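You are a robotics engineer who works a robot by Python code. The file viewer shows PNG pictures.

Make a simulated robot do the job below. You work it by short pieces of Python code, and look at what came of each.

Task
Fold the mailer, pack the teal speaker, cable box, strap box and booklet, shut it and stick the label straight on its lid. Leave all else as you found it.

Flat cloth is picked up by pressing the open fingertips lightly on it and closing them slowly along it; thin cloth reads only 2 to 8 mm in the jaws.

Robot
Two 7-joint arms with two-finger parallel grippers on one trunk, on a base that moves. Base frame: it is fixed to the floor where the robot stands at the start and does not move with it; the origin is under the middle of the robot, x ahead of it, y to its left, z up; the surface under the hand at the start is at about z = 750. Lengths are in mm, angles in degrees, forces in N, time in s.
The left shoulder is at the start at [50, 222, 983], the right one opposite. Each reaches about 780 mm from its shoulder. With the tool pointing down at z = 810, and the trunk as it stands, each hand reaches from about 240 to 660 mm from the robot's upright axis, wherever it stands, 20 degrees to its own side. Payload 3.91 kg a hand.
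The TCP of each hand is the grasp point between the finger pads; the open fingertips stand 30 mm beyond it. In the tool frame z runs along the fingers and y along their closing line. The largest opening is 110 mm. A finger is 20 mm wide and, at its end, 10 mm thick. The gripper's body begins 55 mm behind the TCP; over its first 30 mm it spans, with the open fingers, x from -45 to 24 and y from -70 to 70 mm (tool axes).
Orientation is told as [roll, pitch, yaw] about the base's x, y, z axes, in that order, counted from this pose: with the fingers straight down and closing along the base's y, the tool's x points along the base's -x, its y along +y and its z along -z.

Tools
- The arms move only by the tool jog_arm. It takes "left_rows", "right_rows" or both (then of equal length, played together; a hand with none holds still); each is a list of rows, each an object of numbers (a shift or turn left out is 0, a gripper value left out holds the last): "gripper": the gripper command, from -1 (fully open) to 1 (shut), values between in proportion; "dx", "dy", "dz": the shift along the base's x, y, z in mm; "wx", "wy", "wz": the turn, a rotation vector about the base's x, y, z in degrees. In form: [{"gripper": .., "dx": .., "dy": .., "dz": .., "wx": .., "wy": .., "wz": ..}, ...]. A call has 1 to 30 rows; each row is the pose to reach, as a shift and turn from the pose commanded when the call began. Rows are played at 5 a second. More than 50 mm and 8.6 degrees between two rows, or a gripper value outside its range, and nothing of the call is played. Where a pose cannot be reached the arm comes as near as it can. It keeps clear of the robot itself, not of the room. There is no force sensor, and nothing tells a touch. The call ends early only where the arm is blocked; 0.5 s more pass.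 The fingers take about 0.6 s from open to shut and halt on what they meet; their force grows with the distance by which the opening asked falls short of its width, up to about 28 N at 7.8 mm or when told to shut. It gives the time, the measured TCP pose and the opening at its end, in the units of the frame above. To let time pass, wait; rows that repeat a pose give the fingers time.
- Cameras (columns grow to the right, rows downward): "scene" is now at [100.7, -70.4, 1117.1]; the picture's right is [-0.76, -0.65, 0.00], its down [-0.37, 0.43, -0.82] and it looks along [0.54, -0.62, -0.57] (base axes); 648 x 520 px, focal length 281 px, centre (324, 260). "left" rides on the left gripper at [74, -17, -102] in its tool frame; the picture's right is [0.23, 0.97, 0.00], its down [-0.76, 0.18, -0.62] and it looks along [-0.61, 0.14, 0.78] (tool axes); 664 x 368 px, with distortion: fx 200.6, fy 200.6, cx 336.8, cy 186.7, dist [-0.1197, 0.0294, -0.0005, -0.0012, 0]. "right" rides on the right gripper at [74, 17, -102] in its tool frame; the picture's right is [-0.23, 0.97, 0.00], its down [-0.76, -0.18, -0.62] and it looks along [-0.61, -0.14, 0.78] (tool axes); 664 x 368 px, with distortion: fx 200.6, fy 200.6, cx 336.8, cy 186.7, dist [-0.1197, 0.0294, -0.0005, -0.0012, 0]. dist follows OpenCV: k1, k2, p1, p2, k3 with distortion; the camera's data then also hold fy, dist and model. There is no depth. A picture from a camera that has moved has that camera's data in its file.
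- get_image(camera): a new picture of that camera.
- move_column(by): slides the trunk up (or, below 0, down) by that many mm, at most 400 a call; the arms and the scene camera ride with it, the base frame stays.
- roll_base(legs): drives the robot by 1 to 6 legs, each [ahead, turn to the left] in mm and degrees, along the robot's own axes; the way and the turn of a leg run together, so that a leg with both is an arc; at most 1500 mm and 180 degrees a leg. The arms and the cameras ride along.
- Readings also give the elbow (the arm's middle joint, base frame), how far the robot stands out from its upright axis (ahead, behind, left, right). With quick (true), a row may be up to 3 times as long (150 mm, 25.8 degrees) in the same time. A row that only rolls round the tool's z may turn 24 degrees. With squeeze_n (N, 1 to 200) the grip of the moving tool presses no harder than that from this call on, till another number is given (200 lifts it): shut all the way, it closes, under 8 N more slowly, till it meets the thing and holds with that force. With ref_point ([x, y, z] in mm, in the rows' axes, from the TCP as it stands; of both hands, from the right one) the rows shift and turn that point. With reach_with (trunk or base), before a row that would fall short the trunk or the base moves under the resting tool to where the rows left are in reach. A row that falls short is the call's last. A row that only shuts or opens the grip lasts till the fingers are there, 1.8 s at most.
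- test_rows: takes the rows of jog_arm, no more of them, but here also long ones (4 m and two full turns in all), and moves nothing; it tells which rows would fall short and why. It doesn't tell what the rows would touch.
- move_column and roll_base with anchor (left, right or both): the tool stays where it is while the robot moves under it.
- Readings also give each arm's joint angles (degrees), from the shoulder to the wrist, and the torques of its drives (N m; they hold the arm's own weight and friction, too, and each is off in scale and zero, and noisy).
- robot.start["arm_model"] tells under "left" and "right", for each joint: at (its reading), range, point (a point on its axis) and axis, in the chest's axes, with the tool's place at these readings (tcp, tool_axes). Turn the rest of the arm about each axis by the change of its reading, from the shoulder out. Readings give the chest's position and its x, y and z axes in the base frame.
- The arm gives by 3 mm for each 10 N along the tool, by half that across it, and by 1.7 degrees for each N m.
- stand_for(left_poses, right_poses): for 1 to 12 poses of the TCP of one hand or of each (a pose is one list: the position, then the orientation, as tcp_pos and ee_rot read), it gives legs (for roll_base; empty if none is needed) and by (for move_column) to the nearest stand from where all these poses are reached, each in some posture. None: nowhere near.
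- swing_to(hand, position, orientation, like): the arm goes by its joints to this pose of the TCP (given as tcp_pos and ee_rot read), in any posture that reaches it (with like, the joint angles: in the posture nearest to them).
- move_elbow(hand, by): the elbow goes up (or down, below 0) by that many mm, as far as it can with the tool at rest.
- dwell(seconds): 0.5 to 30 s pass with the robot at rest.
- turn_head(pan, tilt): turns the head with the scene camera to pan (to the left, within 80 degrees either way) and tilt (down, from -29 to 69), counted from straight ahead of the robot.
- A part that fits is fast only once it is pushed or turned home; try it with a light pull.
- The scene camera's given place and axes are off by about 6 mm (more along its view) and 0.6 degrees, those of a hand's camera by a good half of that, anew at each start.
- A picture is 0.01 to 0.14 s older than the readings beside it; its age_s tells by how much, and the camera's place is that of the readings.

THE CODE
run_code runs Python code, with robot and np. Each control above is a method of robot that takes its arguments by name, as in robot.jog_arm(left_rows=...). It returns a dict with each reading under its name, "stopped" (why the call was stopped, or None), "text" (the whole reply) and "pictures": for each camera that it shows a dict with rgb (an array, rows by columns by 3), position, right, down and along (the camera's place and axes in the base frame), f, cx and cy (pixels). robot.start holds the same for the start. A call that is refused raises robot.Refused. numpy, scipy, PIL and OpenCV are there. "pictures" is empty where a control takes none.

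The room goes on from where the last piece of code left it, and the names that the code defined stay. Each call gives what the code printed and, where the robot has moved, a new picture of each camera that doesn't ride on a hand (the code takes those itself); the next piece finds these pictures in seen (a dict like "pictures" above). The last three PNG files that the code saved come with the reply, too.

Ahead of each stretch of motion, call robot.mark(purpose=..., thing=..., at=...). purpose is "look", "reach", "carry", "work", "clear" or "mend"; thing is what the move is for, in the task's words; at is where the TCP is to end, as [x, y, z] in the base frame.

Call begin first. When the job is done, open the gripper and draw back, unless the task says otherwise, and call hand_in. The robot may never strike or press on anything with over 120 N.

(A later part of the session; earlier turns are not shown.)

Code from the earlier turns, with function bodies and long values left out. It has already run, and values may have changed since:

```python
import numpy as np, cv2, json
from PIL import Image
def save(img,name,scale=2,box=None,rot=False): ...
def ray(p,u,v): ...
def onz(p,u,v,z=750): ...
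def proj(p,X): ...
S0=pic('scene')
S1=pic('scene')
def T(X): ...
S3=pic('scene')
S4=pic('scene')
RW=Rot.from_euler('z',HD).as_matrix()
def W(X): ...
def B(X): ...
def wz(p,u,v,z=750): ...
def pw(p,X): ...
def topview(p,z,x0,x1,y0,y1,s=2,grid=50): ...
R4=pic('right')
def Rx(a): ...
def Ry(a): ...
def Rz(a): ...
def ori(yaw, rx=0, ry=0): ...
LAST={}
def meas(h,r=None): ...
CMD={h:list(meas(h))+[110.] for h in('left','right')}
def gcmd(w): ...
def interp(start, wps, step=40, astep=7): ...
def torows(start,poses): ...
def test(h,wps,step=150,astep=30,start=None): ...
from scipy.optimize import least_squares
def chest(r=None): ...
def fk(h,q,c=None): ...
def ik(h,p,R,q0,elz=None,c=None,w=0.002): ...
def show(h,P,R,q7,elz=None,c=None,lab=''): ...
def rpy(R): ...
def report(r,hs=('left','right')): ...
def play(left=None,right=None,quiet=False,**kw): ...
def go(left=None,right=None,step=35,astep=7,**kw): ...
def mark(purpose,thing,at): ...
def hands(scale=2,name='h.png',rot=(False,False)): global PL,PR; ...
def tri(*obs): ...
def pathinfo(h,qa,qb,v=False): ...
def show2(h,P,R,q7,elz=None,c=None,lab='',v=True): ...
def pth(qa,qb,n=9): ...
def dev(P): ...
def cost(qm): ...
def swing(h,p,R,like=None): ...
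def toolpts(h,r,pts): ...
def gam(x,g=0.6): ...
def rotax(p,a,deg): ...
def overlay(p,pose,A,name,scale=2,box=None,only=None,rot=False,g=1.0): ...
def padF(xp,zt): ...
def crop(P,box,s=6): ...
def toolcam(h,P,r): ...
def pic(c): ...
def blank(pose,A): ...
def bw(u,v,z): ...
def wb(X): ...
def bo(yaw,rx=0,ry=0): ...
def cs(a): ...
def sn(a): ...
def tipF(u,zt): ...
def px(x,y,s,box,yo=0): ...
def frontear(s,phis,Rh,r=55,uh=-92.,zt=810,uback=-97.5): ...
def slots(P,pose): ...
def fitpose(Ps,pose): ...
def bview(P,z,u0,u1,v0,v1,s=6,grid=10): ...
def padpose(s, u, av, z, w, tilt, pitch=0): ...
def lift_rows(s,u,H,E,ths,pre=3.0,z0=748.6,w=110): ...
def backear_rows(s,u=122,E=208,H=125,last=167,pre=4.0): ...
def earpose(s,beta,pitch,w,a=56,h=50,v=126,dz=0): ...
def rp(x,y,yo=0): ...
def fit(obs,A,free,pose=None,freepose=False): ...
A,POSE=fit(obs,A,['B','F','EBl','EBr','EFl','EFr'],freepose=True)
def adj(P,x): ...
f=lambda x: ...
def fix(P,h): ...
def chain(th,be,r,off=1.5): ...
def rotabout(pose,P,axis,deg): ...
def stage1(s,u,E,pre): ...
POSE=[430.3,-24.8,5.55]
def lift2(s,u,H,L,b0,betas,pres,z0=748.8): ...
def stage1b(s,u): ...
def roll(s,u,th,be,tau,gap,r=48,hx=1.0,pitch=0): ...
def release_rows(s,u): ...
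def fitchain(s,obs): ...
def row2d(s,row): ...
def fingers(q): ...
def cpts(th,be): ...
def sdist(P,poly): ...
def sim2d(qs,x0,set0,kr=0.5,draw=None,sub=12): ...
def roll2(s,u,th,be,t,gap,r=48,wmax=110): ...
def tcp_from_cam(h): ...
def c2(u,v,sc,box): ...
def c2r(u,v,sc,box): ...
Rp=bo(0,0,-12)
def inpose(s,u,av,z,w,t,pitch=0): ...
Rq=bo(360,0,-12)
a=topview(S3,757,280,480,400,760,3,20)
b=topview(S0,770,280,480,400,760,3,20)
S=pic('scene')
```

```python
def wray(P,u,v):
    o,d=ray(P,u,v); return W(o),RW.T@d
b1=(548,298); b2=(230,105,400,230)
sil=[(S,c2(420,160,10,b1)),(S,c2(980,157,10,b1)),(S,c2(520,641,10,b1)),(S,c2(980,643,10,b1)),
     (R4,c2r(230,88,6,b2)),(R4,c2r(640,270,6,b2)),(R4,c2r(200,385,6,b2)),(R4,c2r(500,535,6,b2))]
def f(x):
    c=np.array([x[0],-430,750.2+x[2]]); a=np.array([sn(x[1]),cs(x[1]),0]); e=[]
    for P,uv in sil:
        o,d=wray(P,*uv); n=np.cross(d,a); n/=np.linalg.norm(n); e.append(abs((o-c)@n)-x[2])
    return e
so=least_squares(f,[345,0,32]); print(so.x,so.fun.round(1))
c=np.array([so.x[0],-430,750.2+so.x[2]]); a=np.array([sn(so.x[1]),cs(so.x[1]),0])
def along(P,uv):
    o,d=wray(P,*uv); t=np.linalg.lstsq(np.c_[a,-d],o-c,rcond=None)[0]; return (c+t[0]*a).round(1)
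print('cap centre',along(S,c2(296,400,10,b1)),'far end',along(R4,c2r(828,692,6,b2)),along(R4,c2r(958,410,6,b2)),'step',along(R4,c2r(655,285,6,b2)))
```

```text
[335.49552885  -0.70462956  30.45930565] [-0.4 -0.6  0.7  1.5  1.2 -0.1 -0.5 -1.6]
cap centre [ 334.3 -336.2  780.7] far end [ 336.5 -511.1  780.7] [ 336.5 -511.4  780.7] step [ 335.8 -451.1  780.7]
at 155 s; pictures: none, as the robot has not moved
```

```python
Lw=[(bw(-4,126,790),Rp,26.,2),(bw(-8,126,880),Rp,40.)]
Rw=[(bw(-4,-124,790),Rq,26.,2),(bw(-8,-124,880),Rq,40.)]
mark('clear','mailer side walls',Rw[-1][0])
r=go(left=Lw,right=Rw)
S=pic('scene'); PL=pic('left'); PR=pic('right')
overlay(S,POSE,A,'so.png',5,box=(230,200,480,370),g=0.8)
save(gam(PR['rgb'],0.7),'r.png',2,rot=True); save(gam(PL['rgb'],0.7),'l.png',2,rot=True)
```

```text
left at [408.2  96.4 879.7] err [-1.9 -3.4 -0.3] rot err [0.1 0.  0.1] w 40.3 q [110, 34, -95, 113, -85, 88, -96] el [ 293.  372. 1066.]
right at [ 433.8 -146.9  878.5] err [-0.5  2.1 -1.5] rot err [0.2 0.  0.2] w 39.5 q [86, 41, -68, 111, -97, 103, -118] el [ 285. -403.  973.]
t 157.4 chest [-2.700e+00  8.000e-01  9.813e+02] stopped None
at 157 s; pictures: scene, so.png, r.png, l.png
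```

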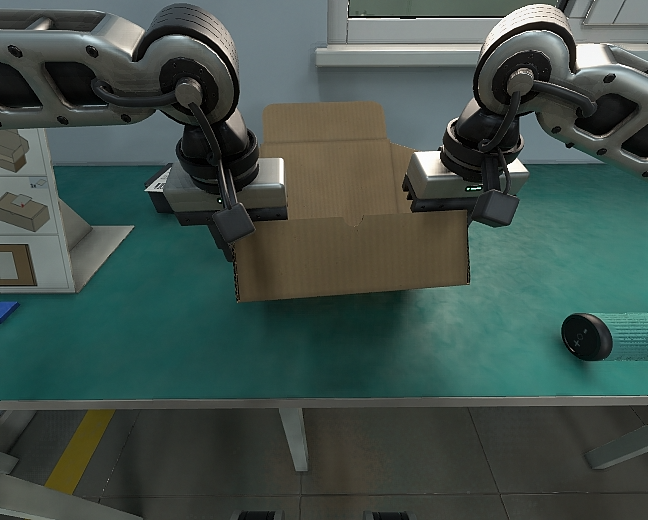

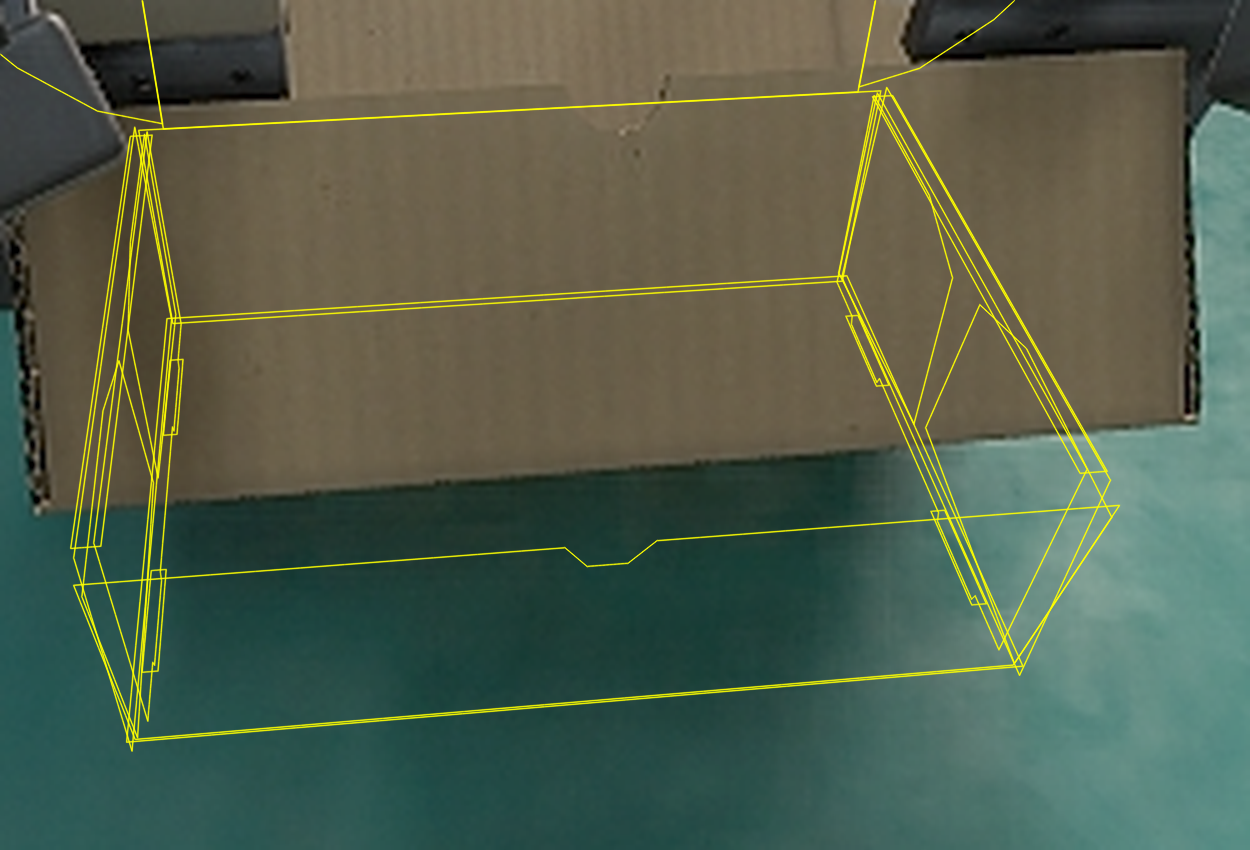

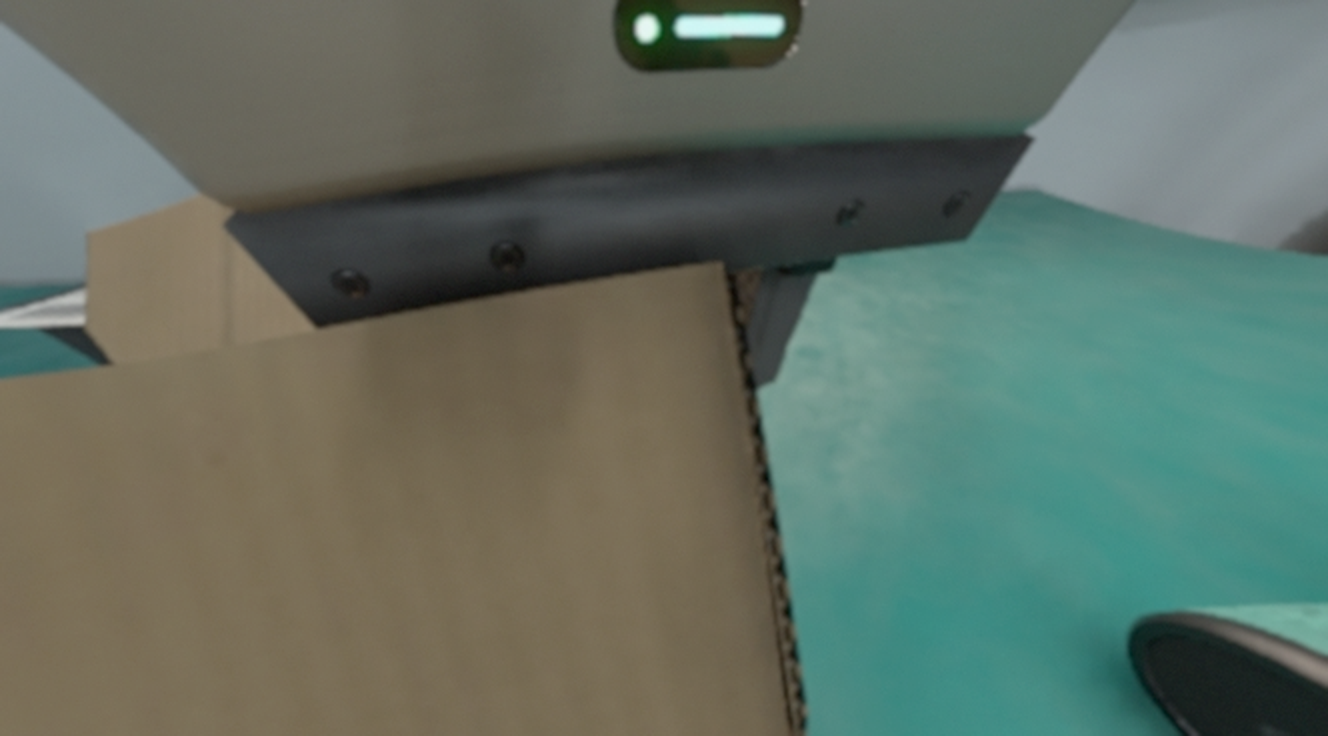

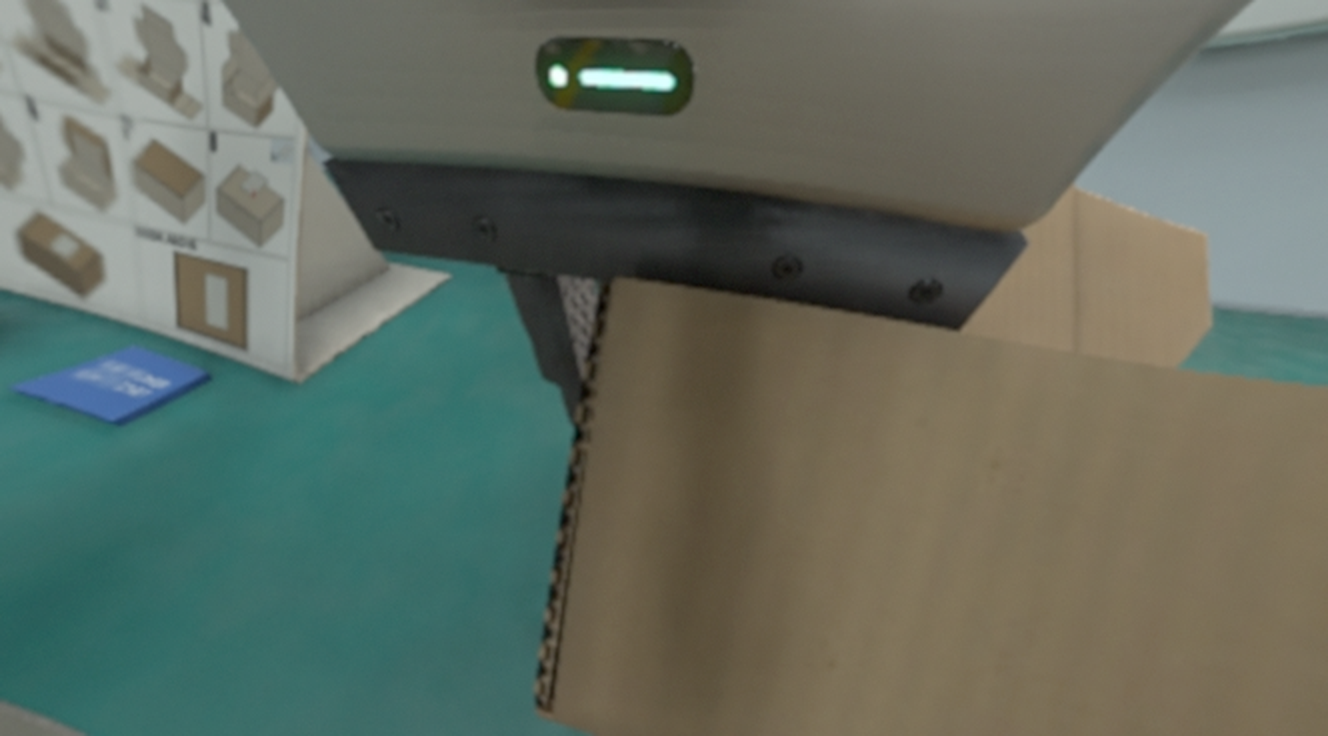

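```python
save(gam(S['rgb'],0.8),'s.png',4,box=(190,90,520,320))
print(pw(S,blank(POSE,A)['T']).round(0))
```

```text
[[418. 107.]
 [247. 111.]
 [239.  54.]
 [241.  40.]
 [251.  35.]
 [418.  34.]
 [427.  40.]
 [429.  52.]]
at 157 s; pictures: s.png
```

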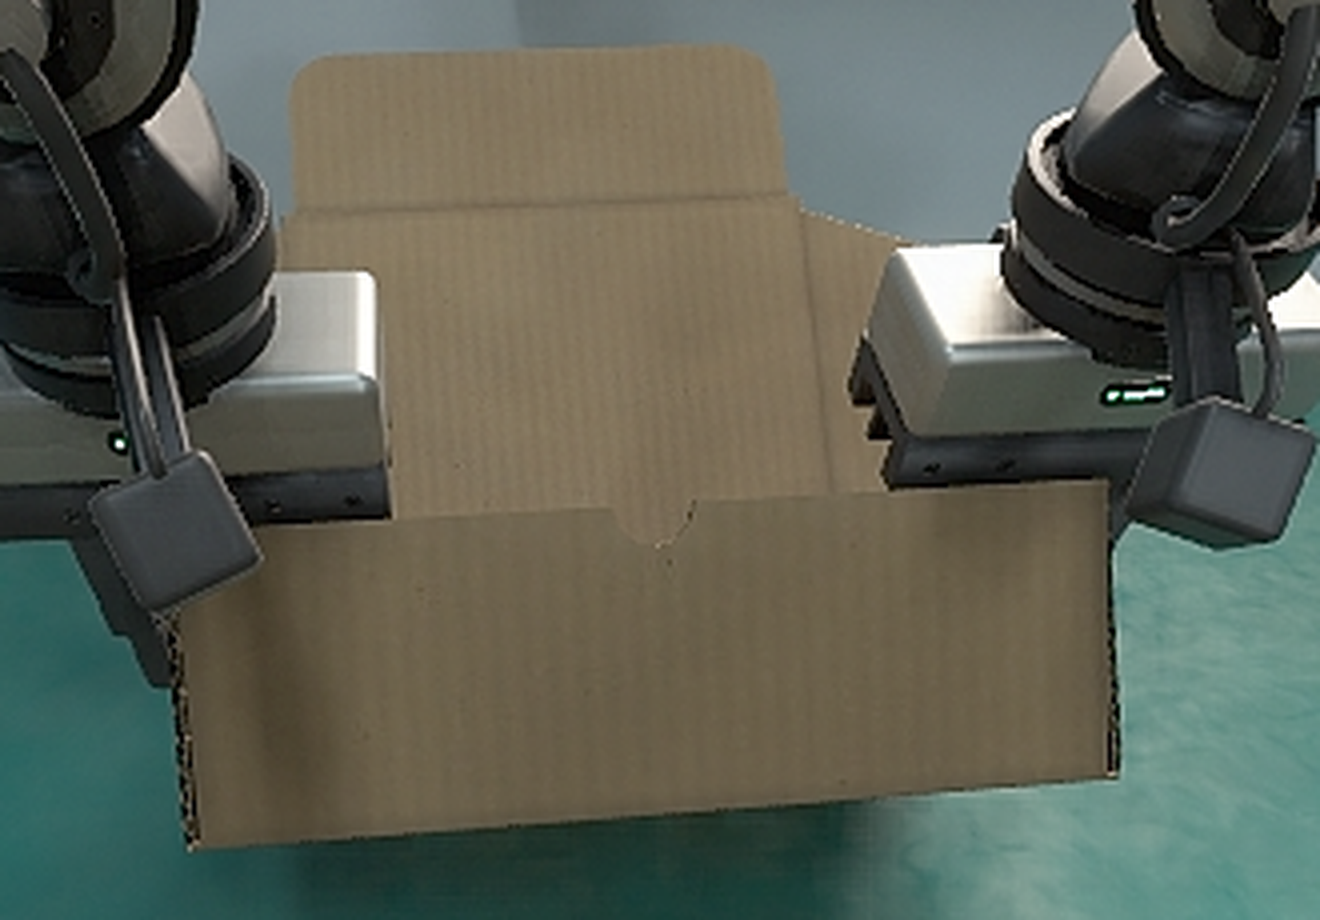

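```python
def M6(x):
    M=np.eye(4); M[:3,:3]=Rz(x[3])@Ry(x[4])@Rx(x[5]); M[:3,3]=x[:3]; return M
def blank6(x,A):
    m=blank([0,0,0,0],A); M=M6(x)
    return {k:(v@M[:3,:3].T+M[:3,3]) for k,v in m.items() if k[0]!='M'}
bx=(190,90); fb=(0,0,664,368)
obs=[(S,'F',1,c2(200,849,4,bx)),(S,'F',0,c2(1106,778,4,bx)),(S,'F',7,c2(1106,479,4,bx)),(S,'F',3,c2(608,507,4,bx)),(S,'F',6,c2(694,501,4,bx)),
 (S,'L',2,c2(280,216,4,bx)),(S,'L',3,c2(800,197,4,bx)),(PL,'F',1,c2r(553,714,2,fb)),(PL,'F',2,c2r(611,278,2,fb)),(PR,'F',7,c2r(724,262,2,fb))]
def f(x):
    m=blank6(x[:6],dict(A,F=x[6],B=x[7])); return np.concatenate([pw(P,m[k][i])[0]-np.array(uv) for P,k,i,uv in obs])
so=least_squares(f,[440,-25,800,5,35,0,84,86]); print(so.x.round(1),so.fun.round(1))
X6=so.x; M=M6(X6[:6]); Mi=np.linalg.inv(M)
m=blank6(X6[:6],dict(A,F=X6[6],B=X6[7])); print(m['floor'].round(0))
for h in('left','right'):
    pts=toolpts(h,LAST['r'],[[0,-20,30],[0,20,30],[24,0,-55]]); print(h,(pts@Mi[:3,:3].T+Mi[:3,3]).round(1))
```

```text
[ 3.951e+02 -2.930e+01  8.101e+02  5.300e+00  4.060e+01 -3.000e-01
  8.100e+01  8.210e+01] [-0.2  1.1 -1.9  2.2  1.3  1.2  0.4  1.  -0.2  1.4  0.8 -0.1  0.3  0.1
 -1.5 -0.6 -0.1  1.   1.   0.8]
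[[ 343. -162.  868.]
 [ 319.   91.  867.]
 [ 449.  103.  755.]
 [ 473. -150.  756.]]
left [[ -2.7 103.8  51.2]
 [ -2.9 143.8  51.2]
 [-84.9 123.3  83.8]]
right [[   0.6 -140.7   51.1]
 [   0.2 -100.7   51.2]
 [ -81.7 -121.5   83.7]]
at 157 s; pictures: none, as the robot has not moved
```

```python
du=Rz(5.3)@np.array([1.,0,0]); dz=np.array([0,0,1.])
pl=meas('left')[0].copy(); pl[:2]=(pl[:2]+CMD['left'][0][:2])/2; pr=CMD['right'][0].copy()
path=[(0,0),(0,0),(0,0),(15,2),(32,2),(42,-3),(25,-13.5),(11,-26),(2,-41),(-5,-54),(-7,-60)]
ws=[24,10,8.5]+[8.5]*8
Lr=[(pl+a*du+b*dz,Rp,float(w)) for (a,b),w in zip(path,ws)]
Rr=[(pr+a*du+b*dz,Rq,40.) for a,b in path]
mark('mend','mailer',Lr[-1][0])
r=play(left=Lr,right=Rr)
S=pic('scene'); PL=pic('left'); PR=pic('right')
overlay(S,POSE,A,'so.png',5,box=(230,200,480,370),g=0.8)
save(gam(PR['rgb'],0.7),'r.png',2,rot=True); save(gam(PL['rgb'],0.7),'l.png',2,rot=True)
```

```text
left at [402.7  97.5 819.6] err [ 0.5 -0.  -0.1] rot err [-0.2 -0.3  0.1] w 9.6 q [104, 34, -100, 117, -94, 82, -92] el [ 298.  374. 1041.]
right at [ 428.2 -149.1  820.2] err [0.9 0.5 0.2] rot err [ 0.2 -0.1  0.2] w 39.5 q [79, 43, -72, 115, -104, 97, -118] el [ 274. -413.  947.]
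t 160.3 chest [ -3.1   2.1 983.1] stopped None
at 160 s; pictures: scene, so.png, r.png, l.png
```

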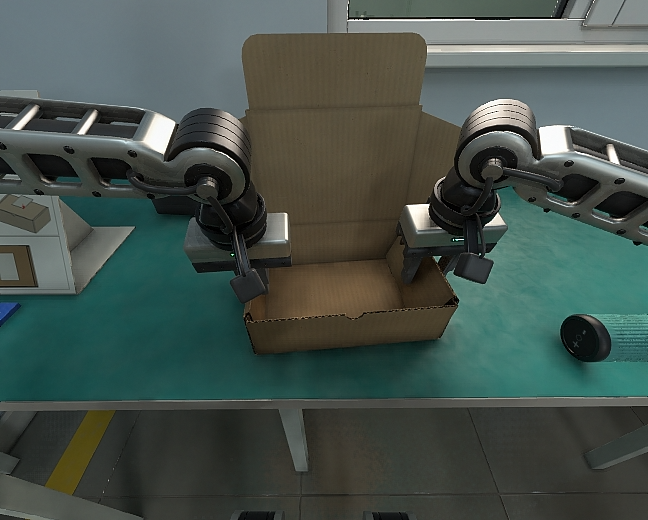

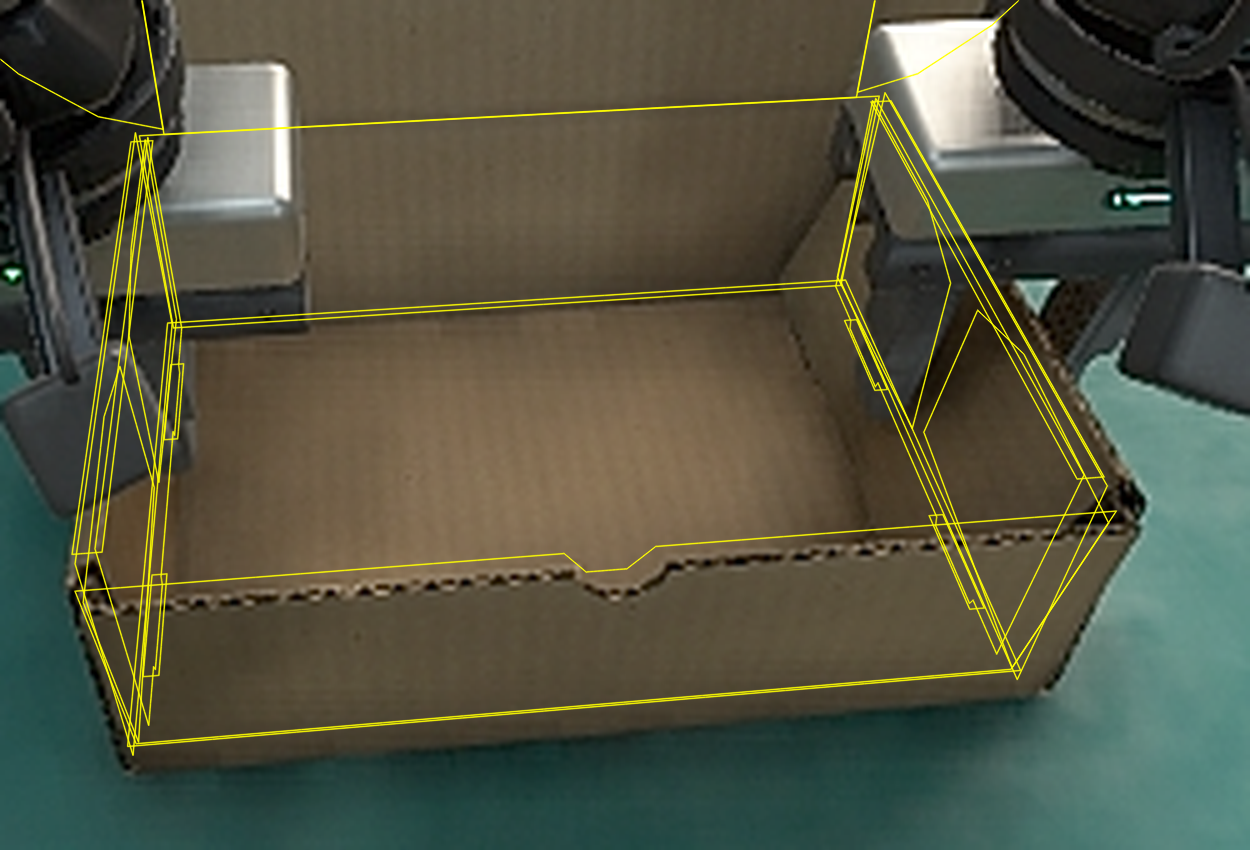

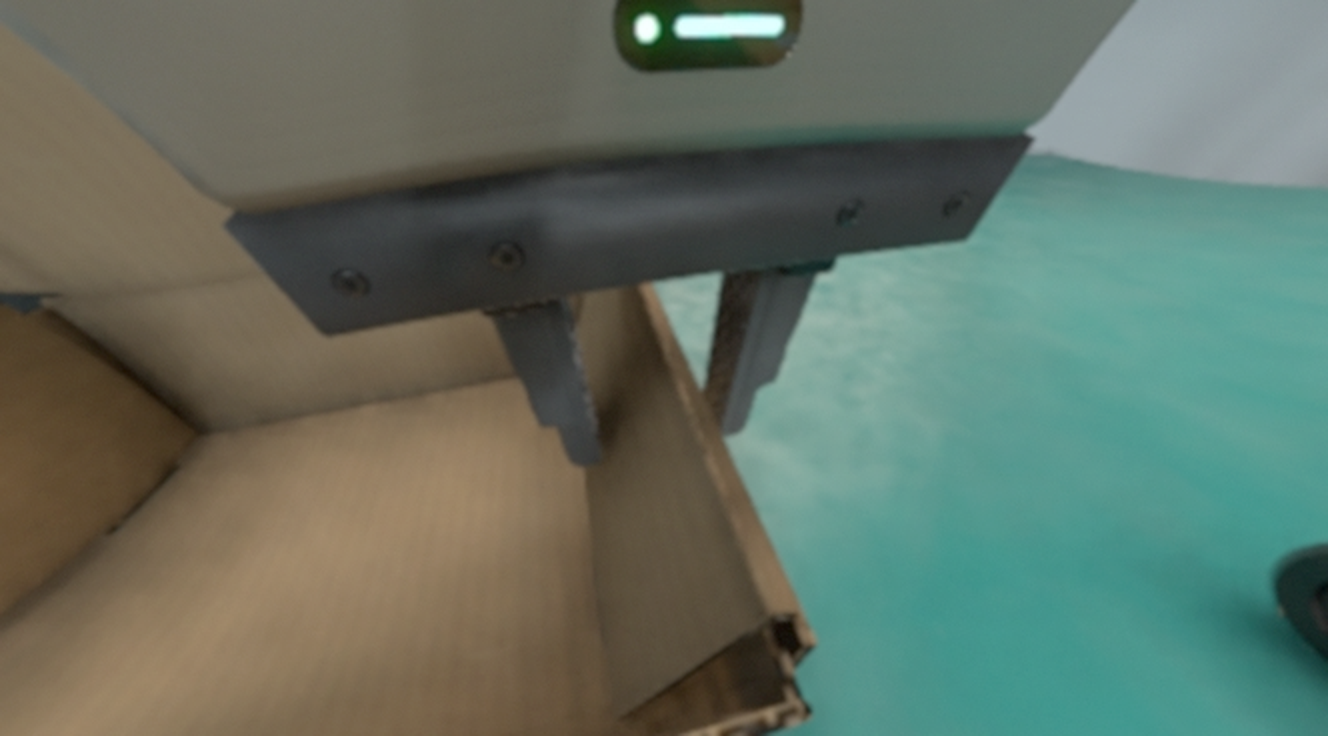

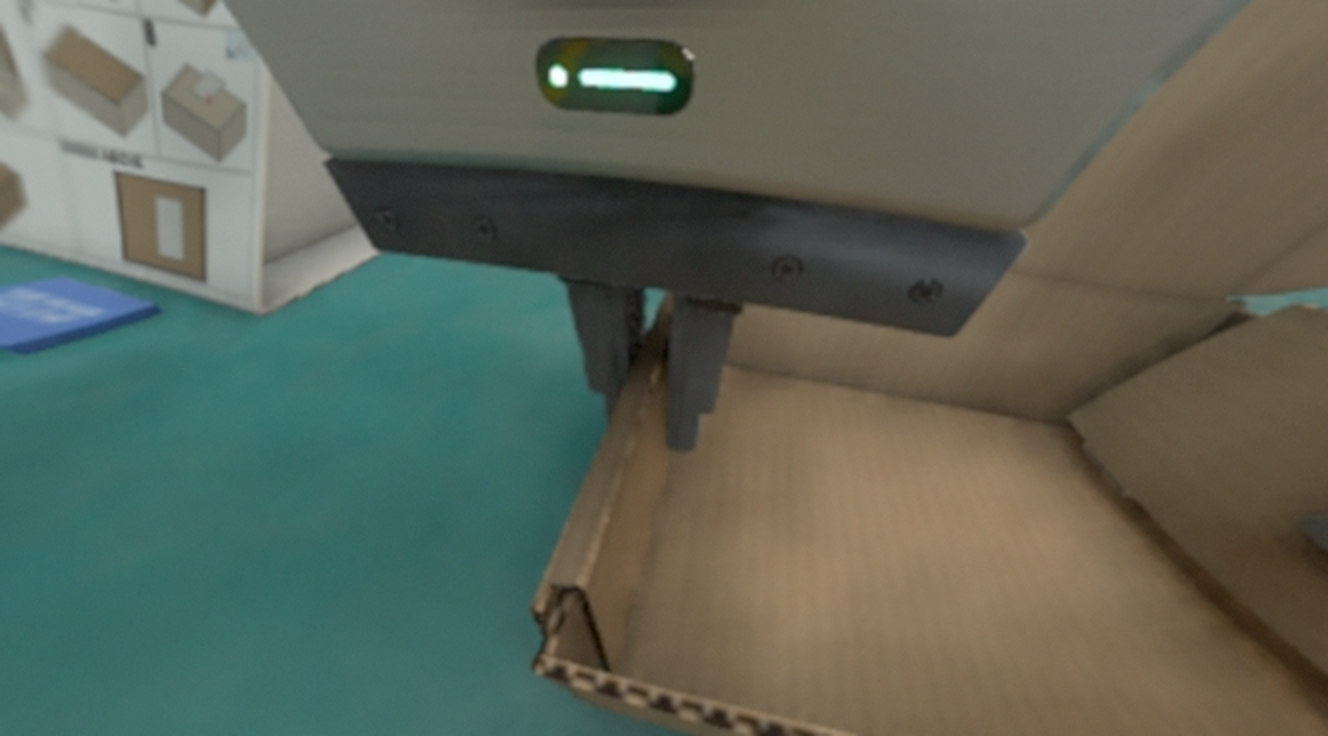

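```python
save(gam(S['rgb'],0.8),'s.png',6,box=(235,215,465,365))
save(gam(S['rgb'],0.8),'s2.png',5,box=(225,25,475,135))
save(gam(PL['rgb'],0.7),'l.png',10,box=(345,15,415,100),rot=True)
```

```text
at 160 s; pictures: s.png, s2.png, l.png
```

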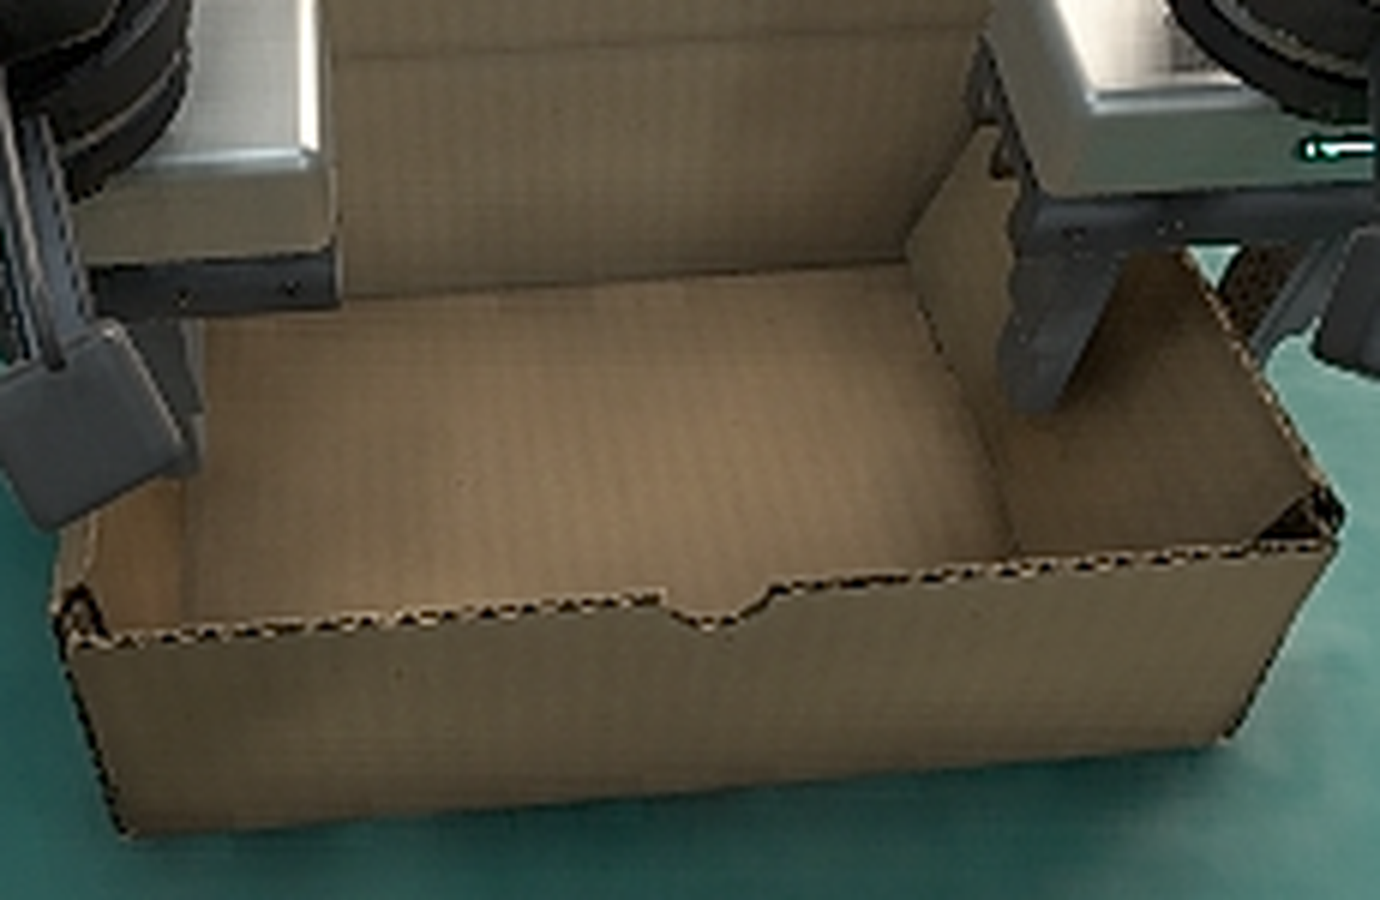

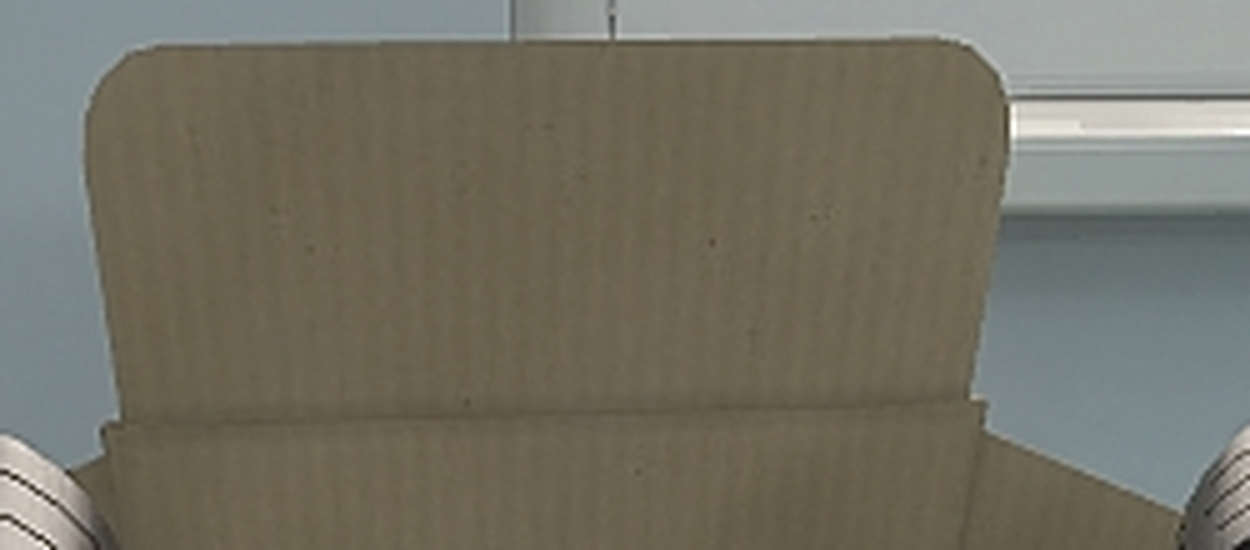

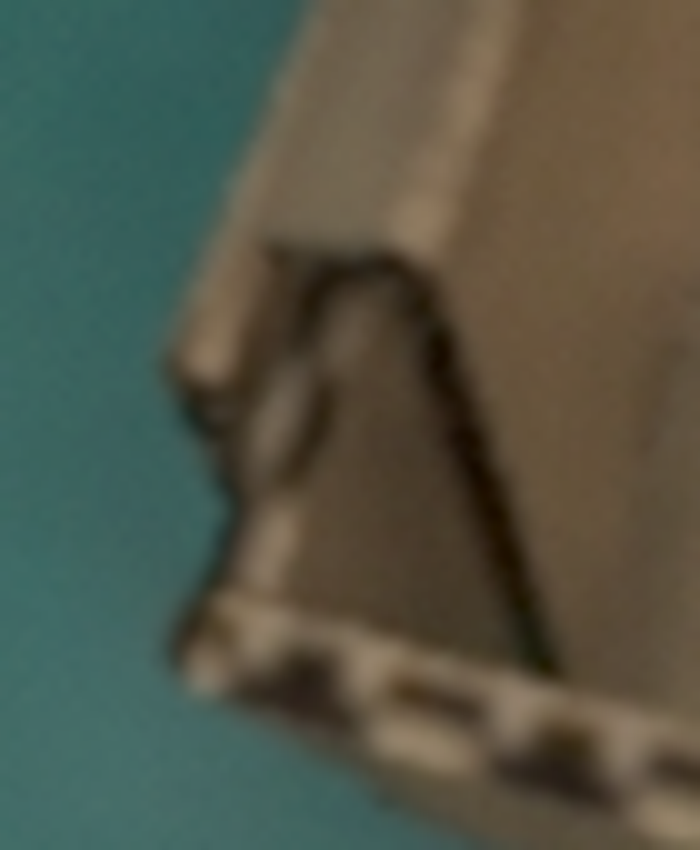

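```python
b1=(235,215); b2=(225,25)
obs=[(S,'F',1,c2(134,830,6,b1)),(S,'F',0,c2(1222,737,6,b1)),(S,'F',7,c2(1328,537,6,b1)),(S,'F',2,c2(72,637,6,b1)),(S,'F',3,c2(662,592,6,b1)),(S,'F',6,c2(772,585,6,b1)),
 (S,'L',2,c2(101,426,5,b2)),(S,'L',3,c2(987,400,5,b2)),(PL,'F',2,c2r(205,592,10,(345,15,415,100)))]
def fitbox(obs,free=('F','B'),tilt=True,show=True):
    def f(x):
        x6=[x[0],x[1],751.6+(86*sn(abs(x[3])) if tilt else 0),x[2],x[3] if tilt else 0,0]
        m=blank6(x6,dict(A,**dict(zip(free,x[4:])))); return np.concatenate([pw(P,m[k][i])[0]-np.array(uv) for P,k,i,uv in obs]+[[x[3]*0.01]])
    so=least_squares(f,list(POSE[:3])+[0.1]+[A.get(k,0) for k in free])
    if show: print(so.x.round(2),so.fun.round(1))
    return so.x
x=fitbox(obs); x=fitbox(obs,tilt=False)
POSE[:3]=list(x[:3]); A.update(F=x[4],B=x[5])
for h in('left','right'): print(h,wb(meas(h)[0]).round(1))
ims=[overlay(PL,POSE,dict(A,Rl=a,Il=180-a),None,10,box=(345,15,415,100),rot=True,g=0.7,only=['Sl','Rl','Il','F','EFl']) for a in(90,60)]
Image.fromarray(np.hstack(ims)).save('l.png')
overlay(S,POSE,dict(A,Rr=50,Ir=105),'s.png',6,box=(235,215,465,365),g=0.8)
```

```text
[422.57 -27.82   5.62   0.45  83.86  82.8 ] [ 0.9 -0.  -2.6 -0.1  1.2  0.2 -0.8  0.2  0.2 -0.1  0.5 -0.4  1.7  2.8
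 -1.7  3.8 -0.1  0.1  0. ]
[423.04 -27.55   5.65   0.    84.23  82.52] [ 1.   0.2 -3.2  0.1  0.5  0.7 -0.7  0.7 -0.1  0.4  0.1  0.1  1.5  2.8
 -1.8  3.7 -0.7  0.2  0. ]
left [ -8.  126.4 819.6]
right [  -6.8 -121.5  820.2]
at 160 s; pictures: l.png, s.png
```

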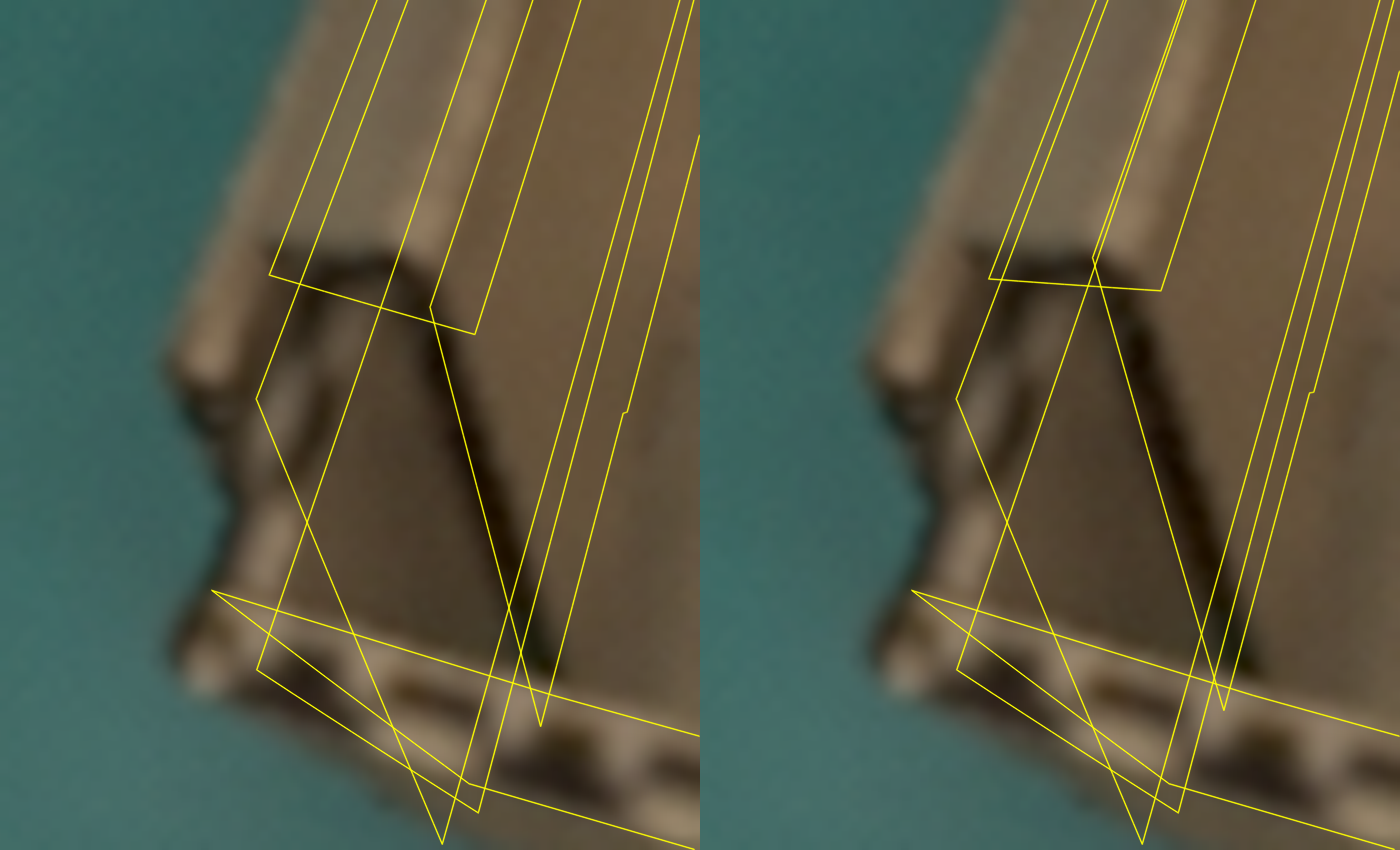

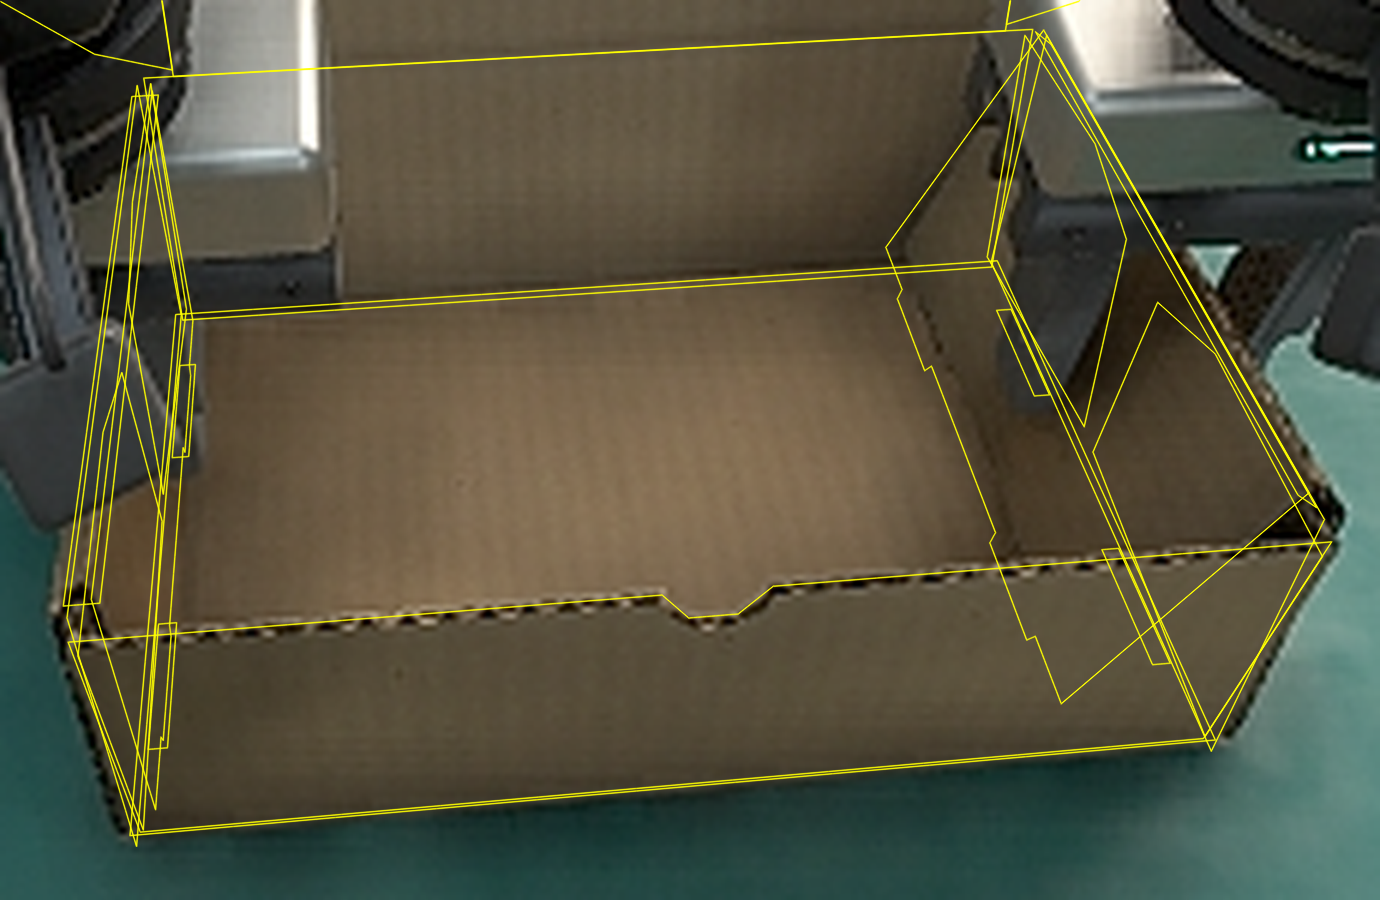

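```python
Rp=bo(0,0,-12); Rq=bo(360,0,-12)
rows=[(bw(-8,126.4,z),Rp,8.5) for z in(806,793,785,778,771,771)]
mark('mend','mailer left inner wall',rows[-1][0])
r=play(left=rows)
print(wb(meas('left')[0]))
S=pic('scene'); PL=pic('left'); PR=pic('right')
ims=[overlay(PL,POSE,dict(A,Rl=a,Il=180-a),None,5,box=(320,10,460,170),rot=True,g=0.7,only=['Sl','Rl','Il','F','slotl0']) for a in(90,60)]
Image.fromarray(np.hstack(ims)).save('l.png')
save(gam(PR['rgb'],0.7),'r.png',6,box=(520,20,664,240),rot=True)
save(gam(PL['rgb'],0.7),'l2.png',7,box=(320,10,460,170),rot=True)
```

```text
left at [402.1  96.2 786.2] err [-0.6 -1.3 15.2] rot err [0.1 0.3 0.1] w 10.0 q [100, 33, -104, 116, -97, 79, -90] el [ 303.  370. 1022.]
right at [ 427.1 -149.8  821.5] err [-0.3 -0.1  1.5] rot err [ 0.2 -0.1  0.2] w 39.5 q [79, 43, -72, 115, -104, 97, -118] el [ 271. -412.  944.]
t 161.6 chest [-3.900e+00  3.000e-01  9.811e+02] stopped None
[ -8.69276935 125.20397592 786.2       ]
at 163 s; pictures: scene, l.png, r.png, l2.png
```

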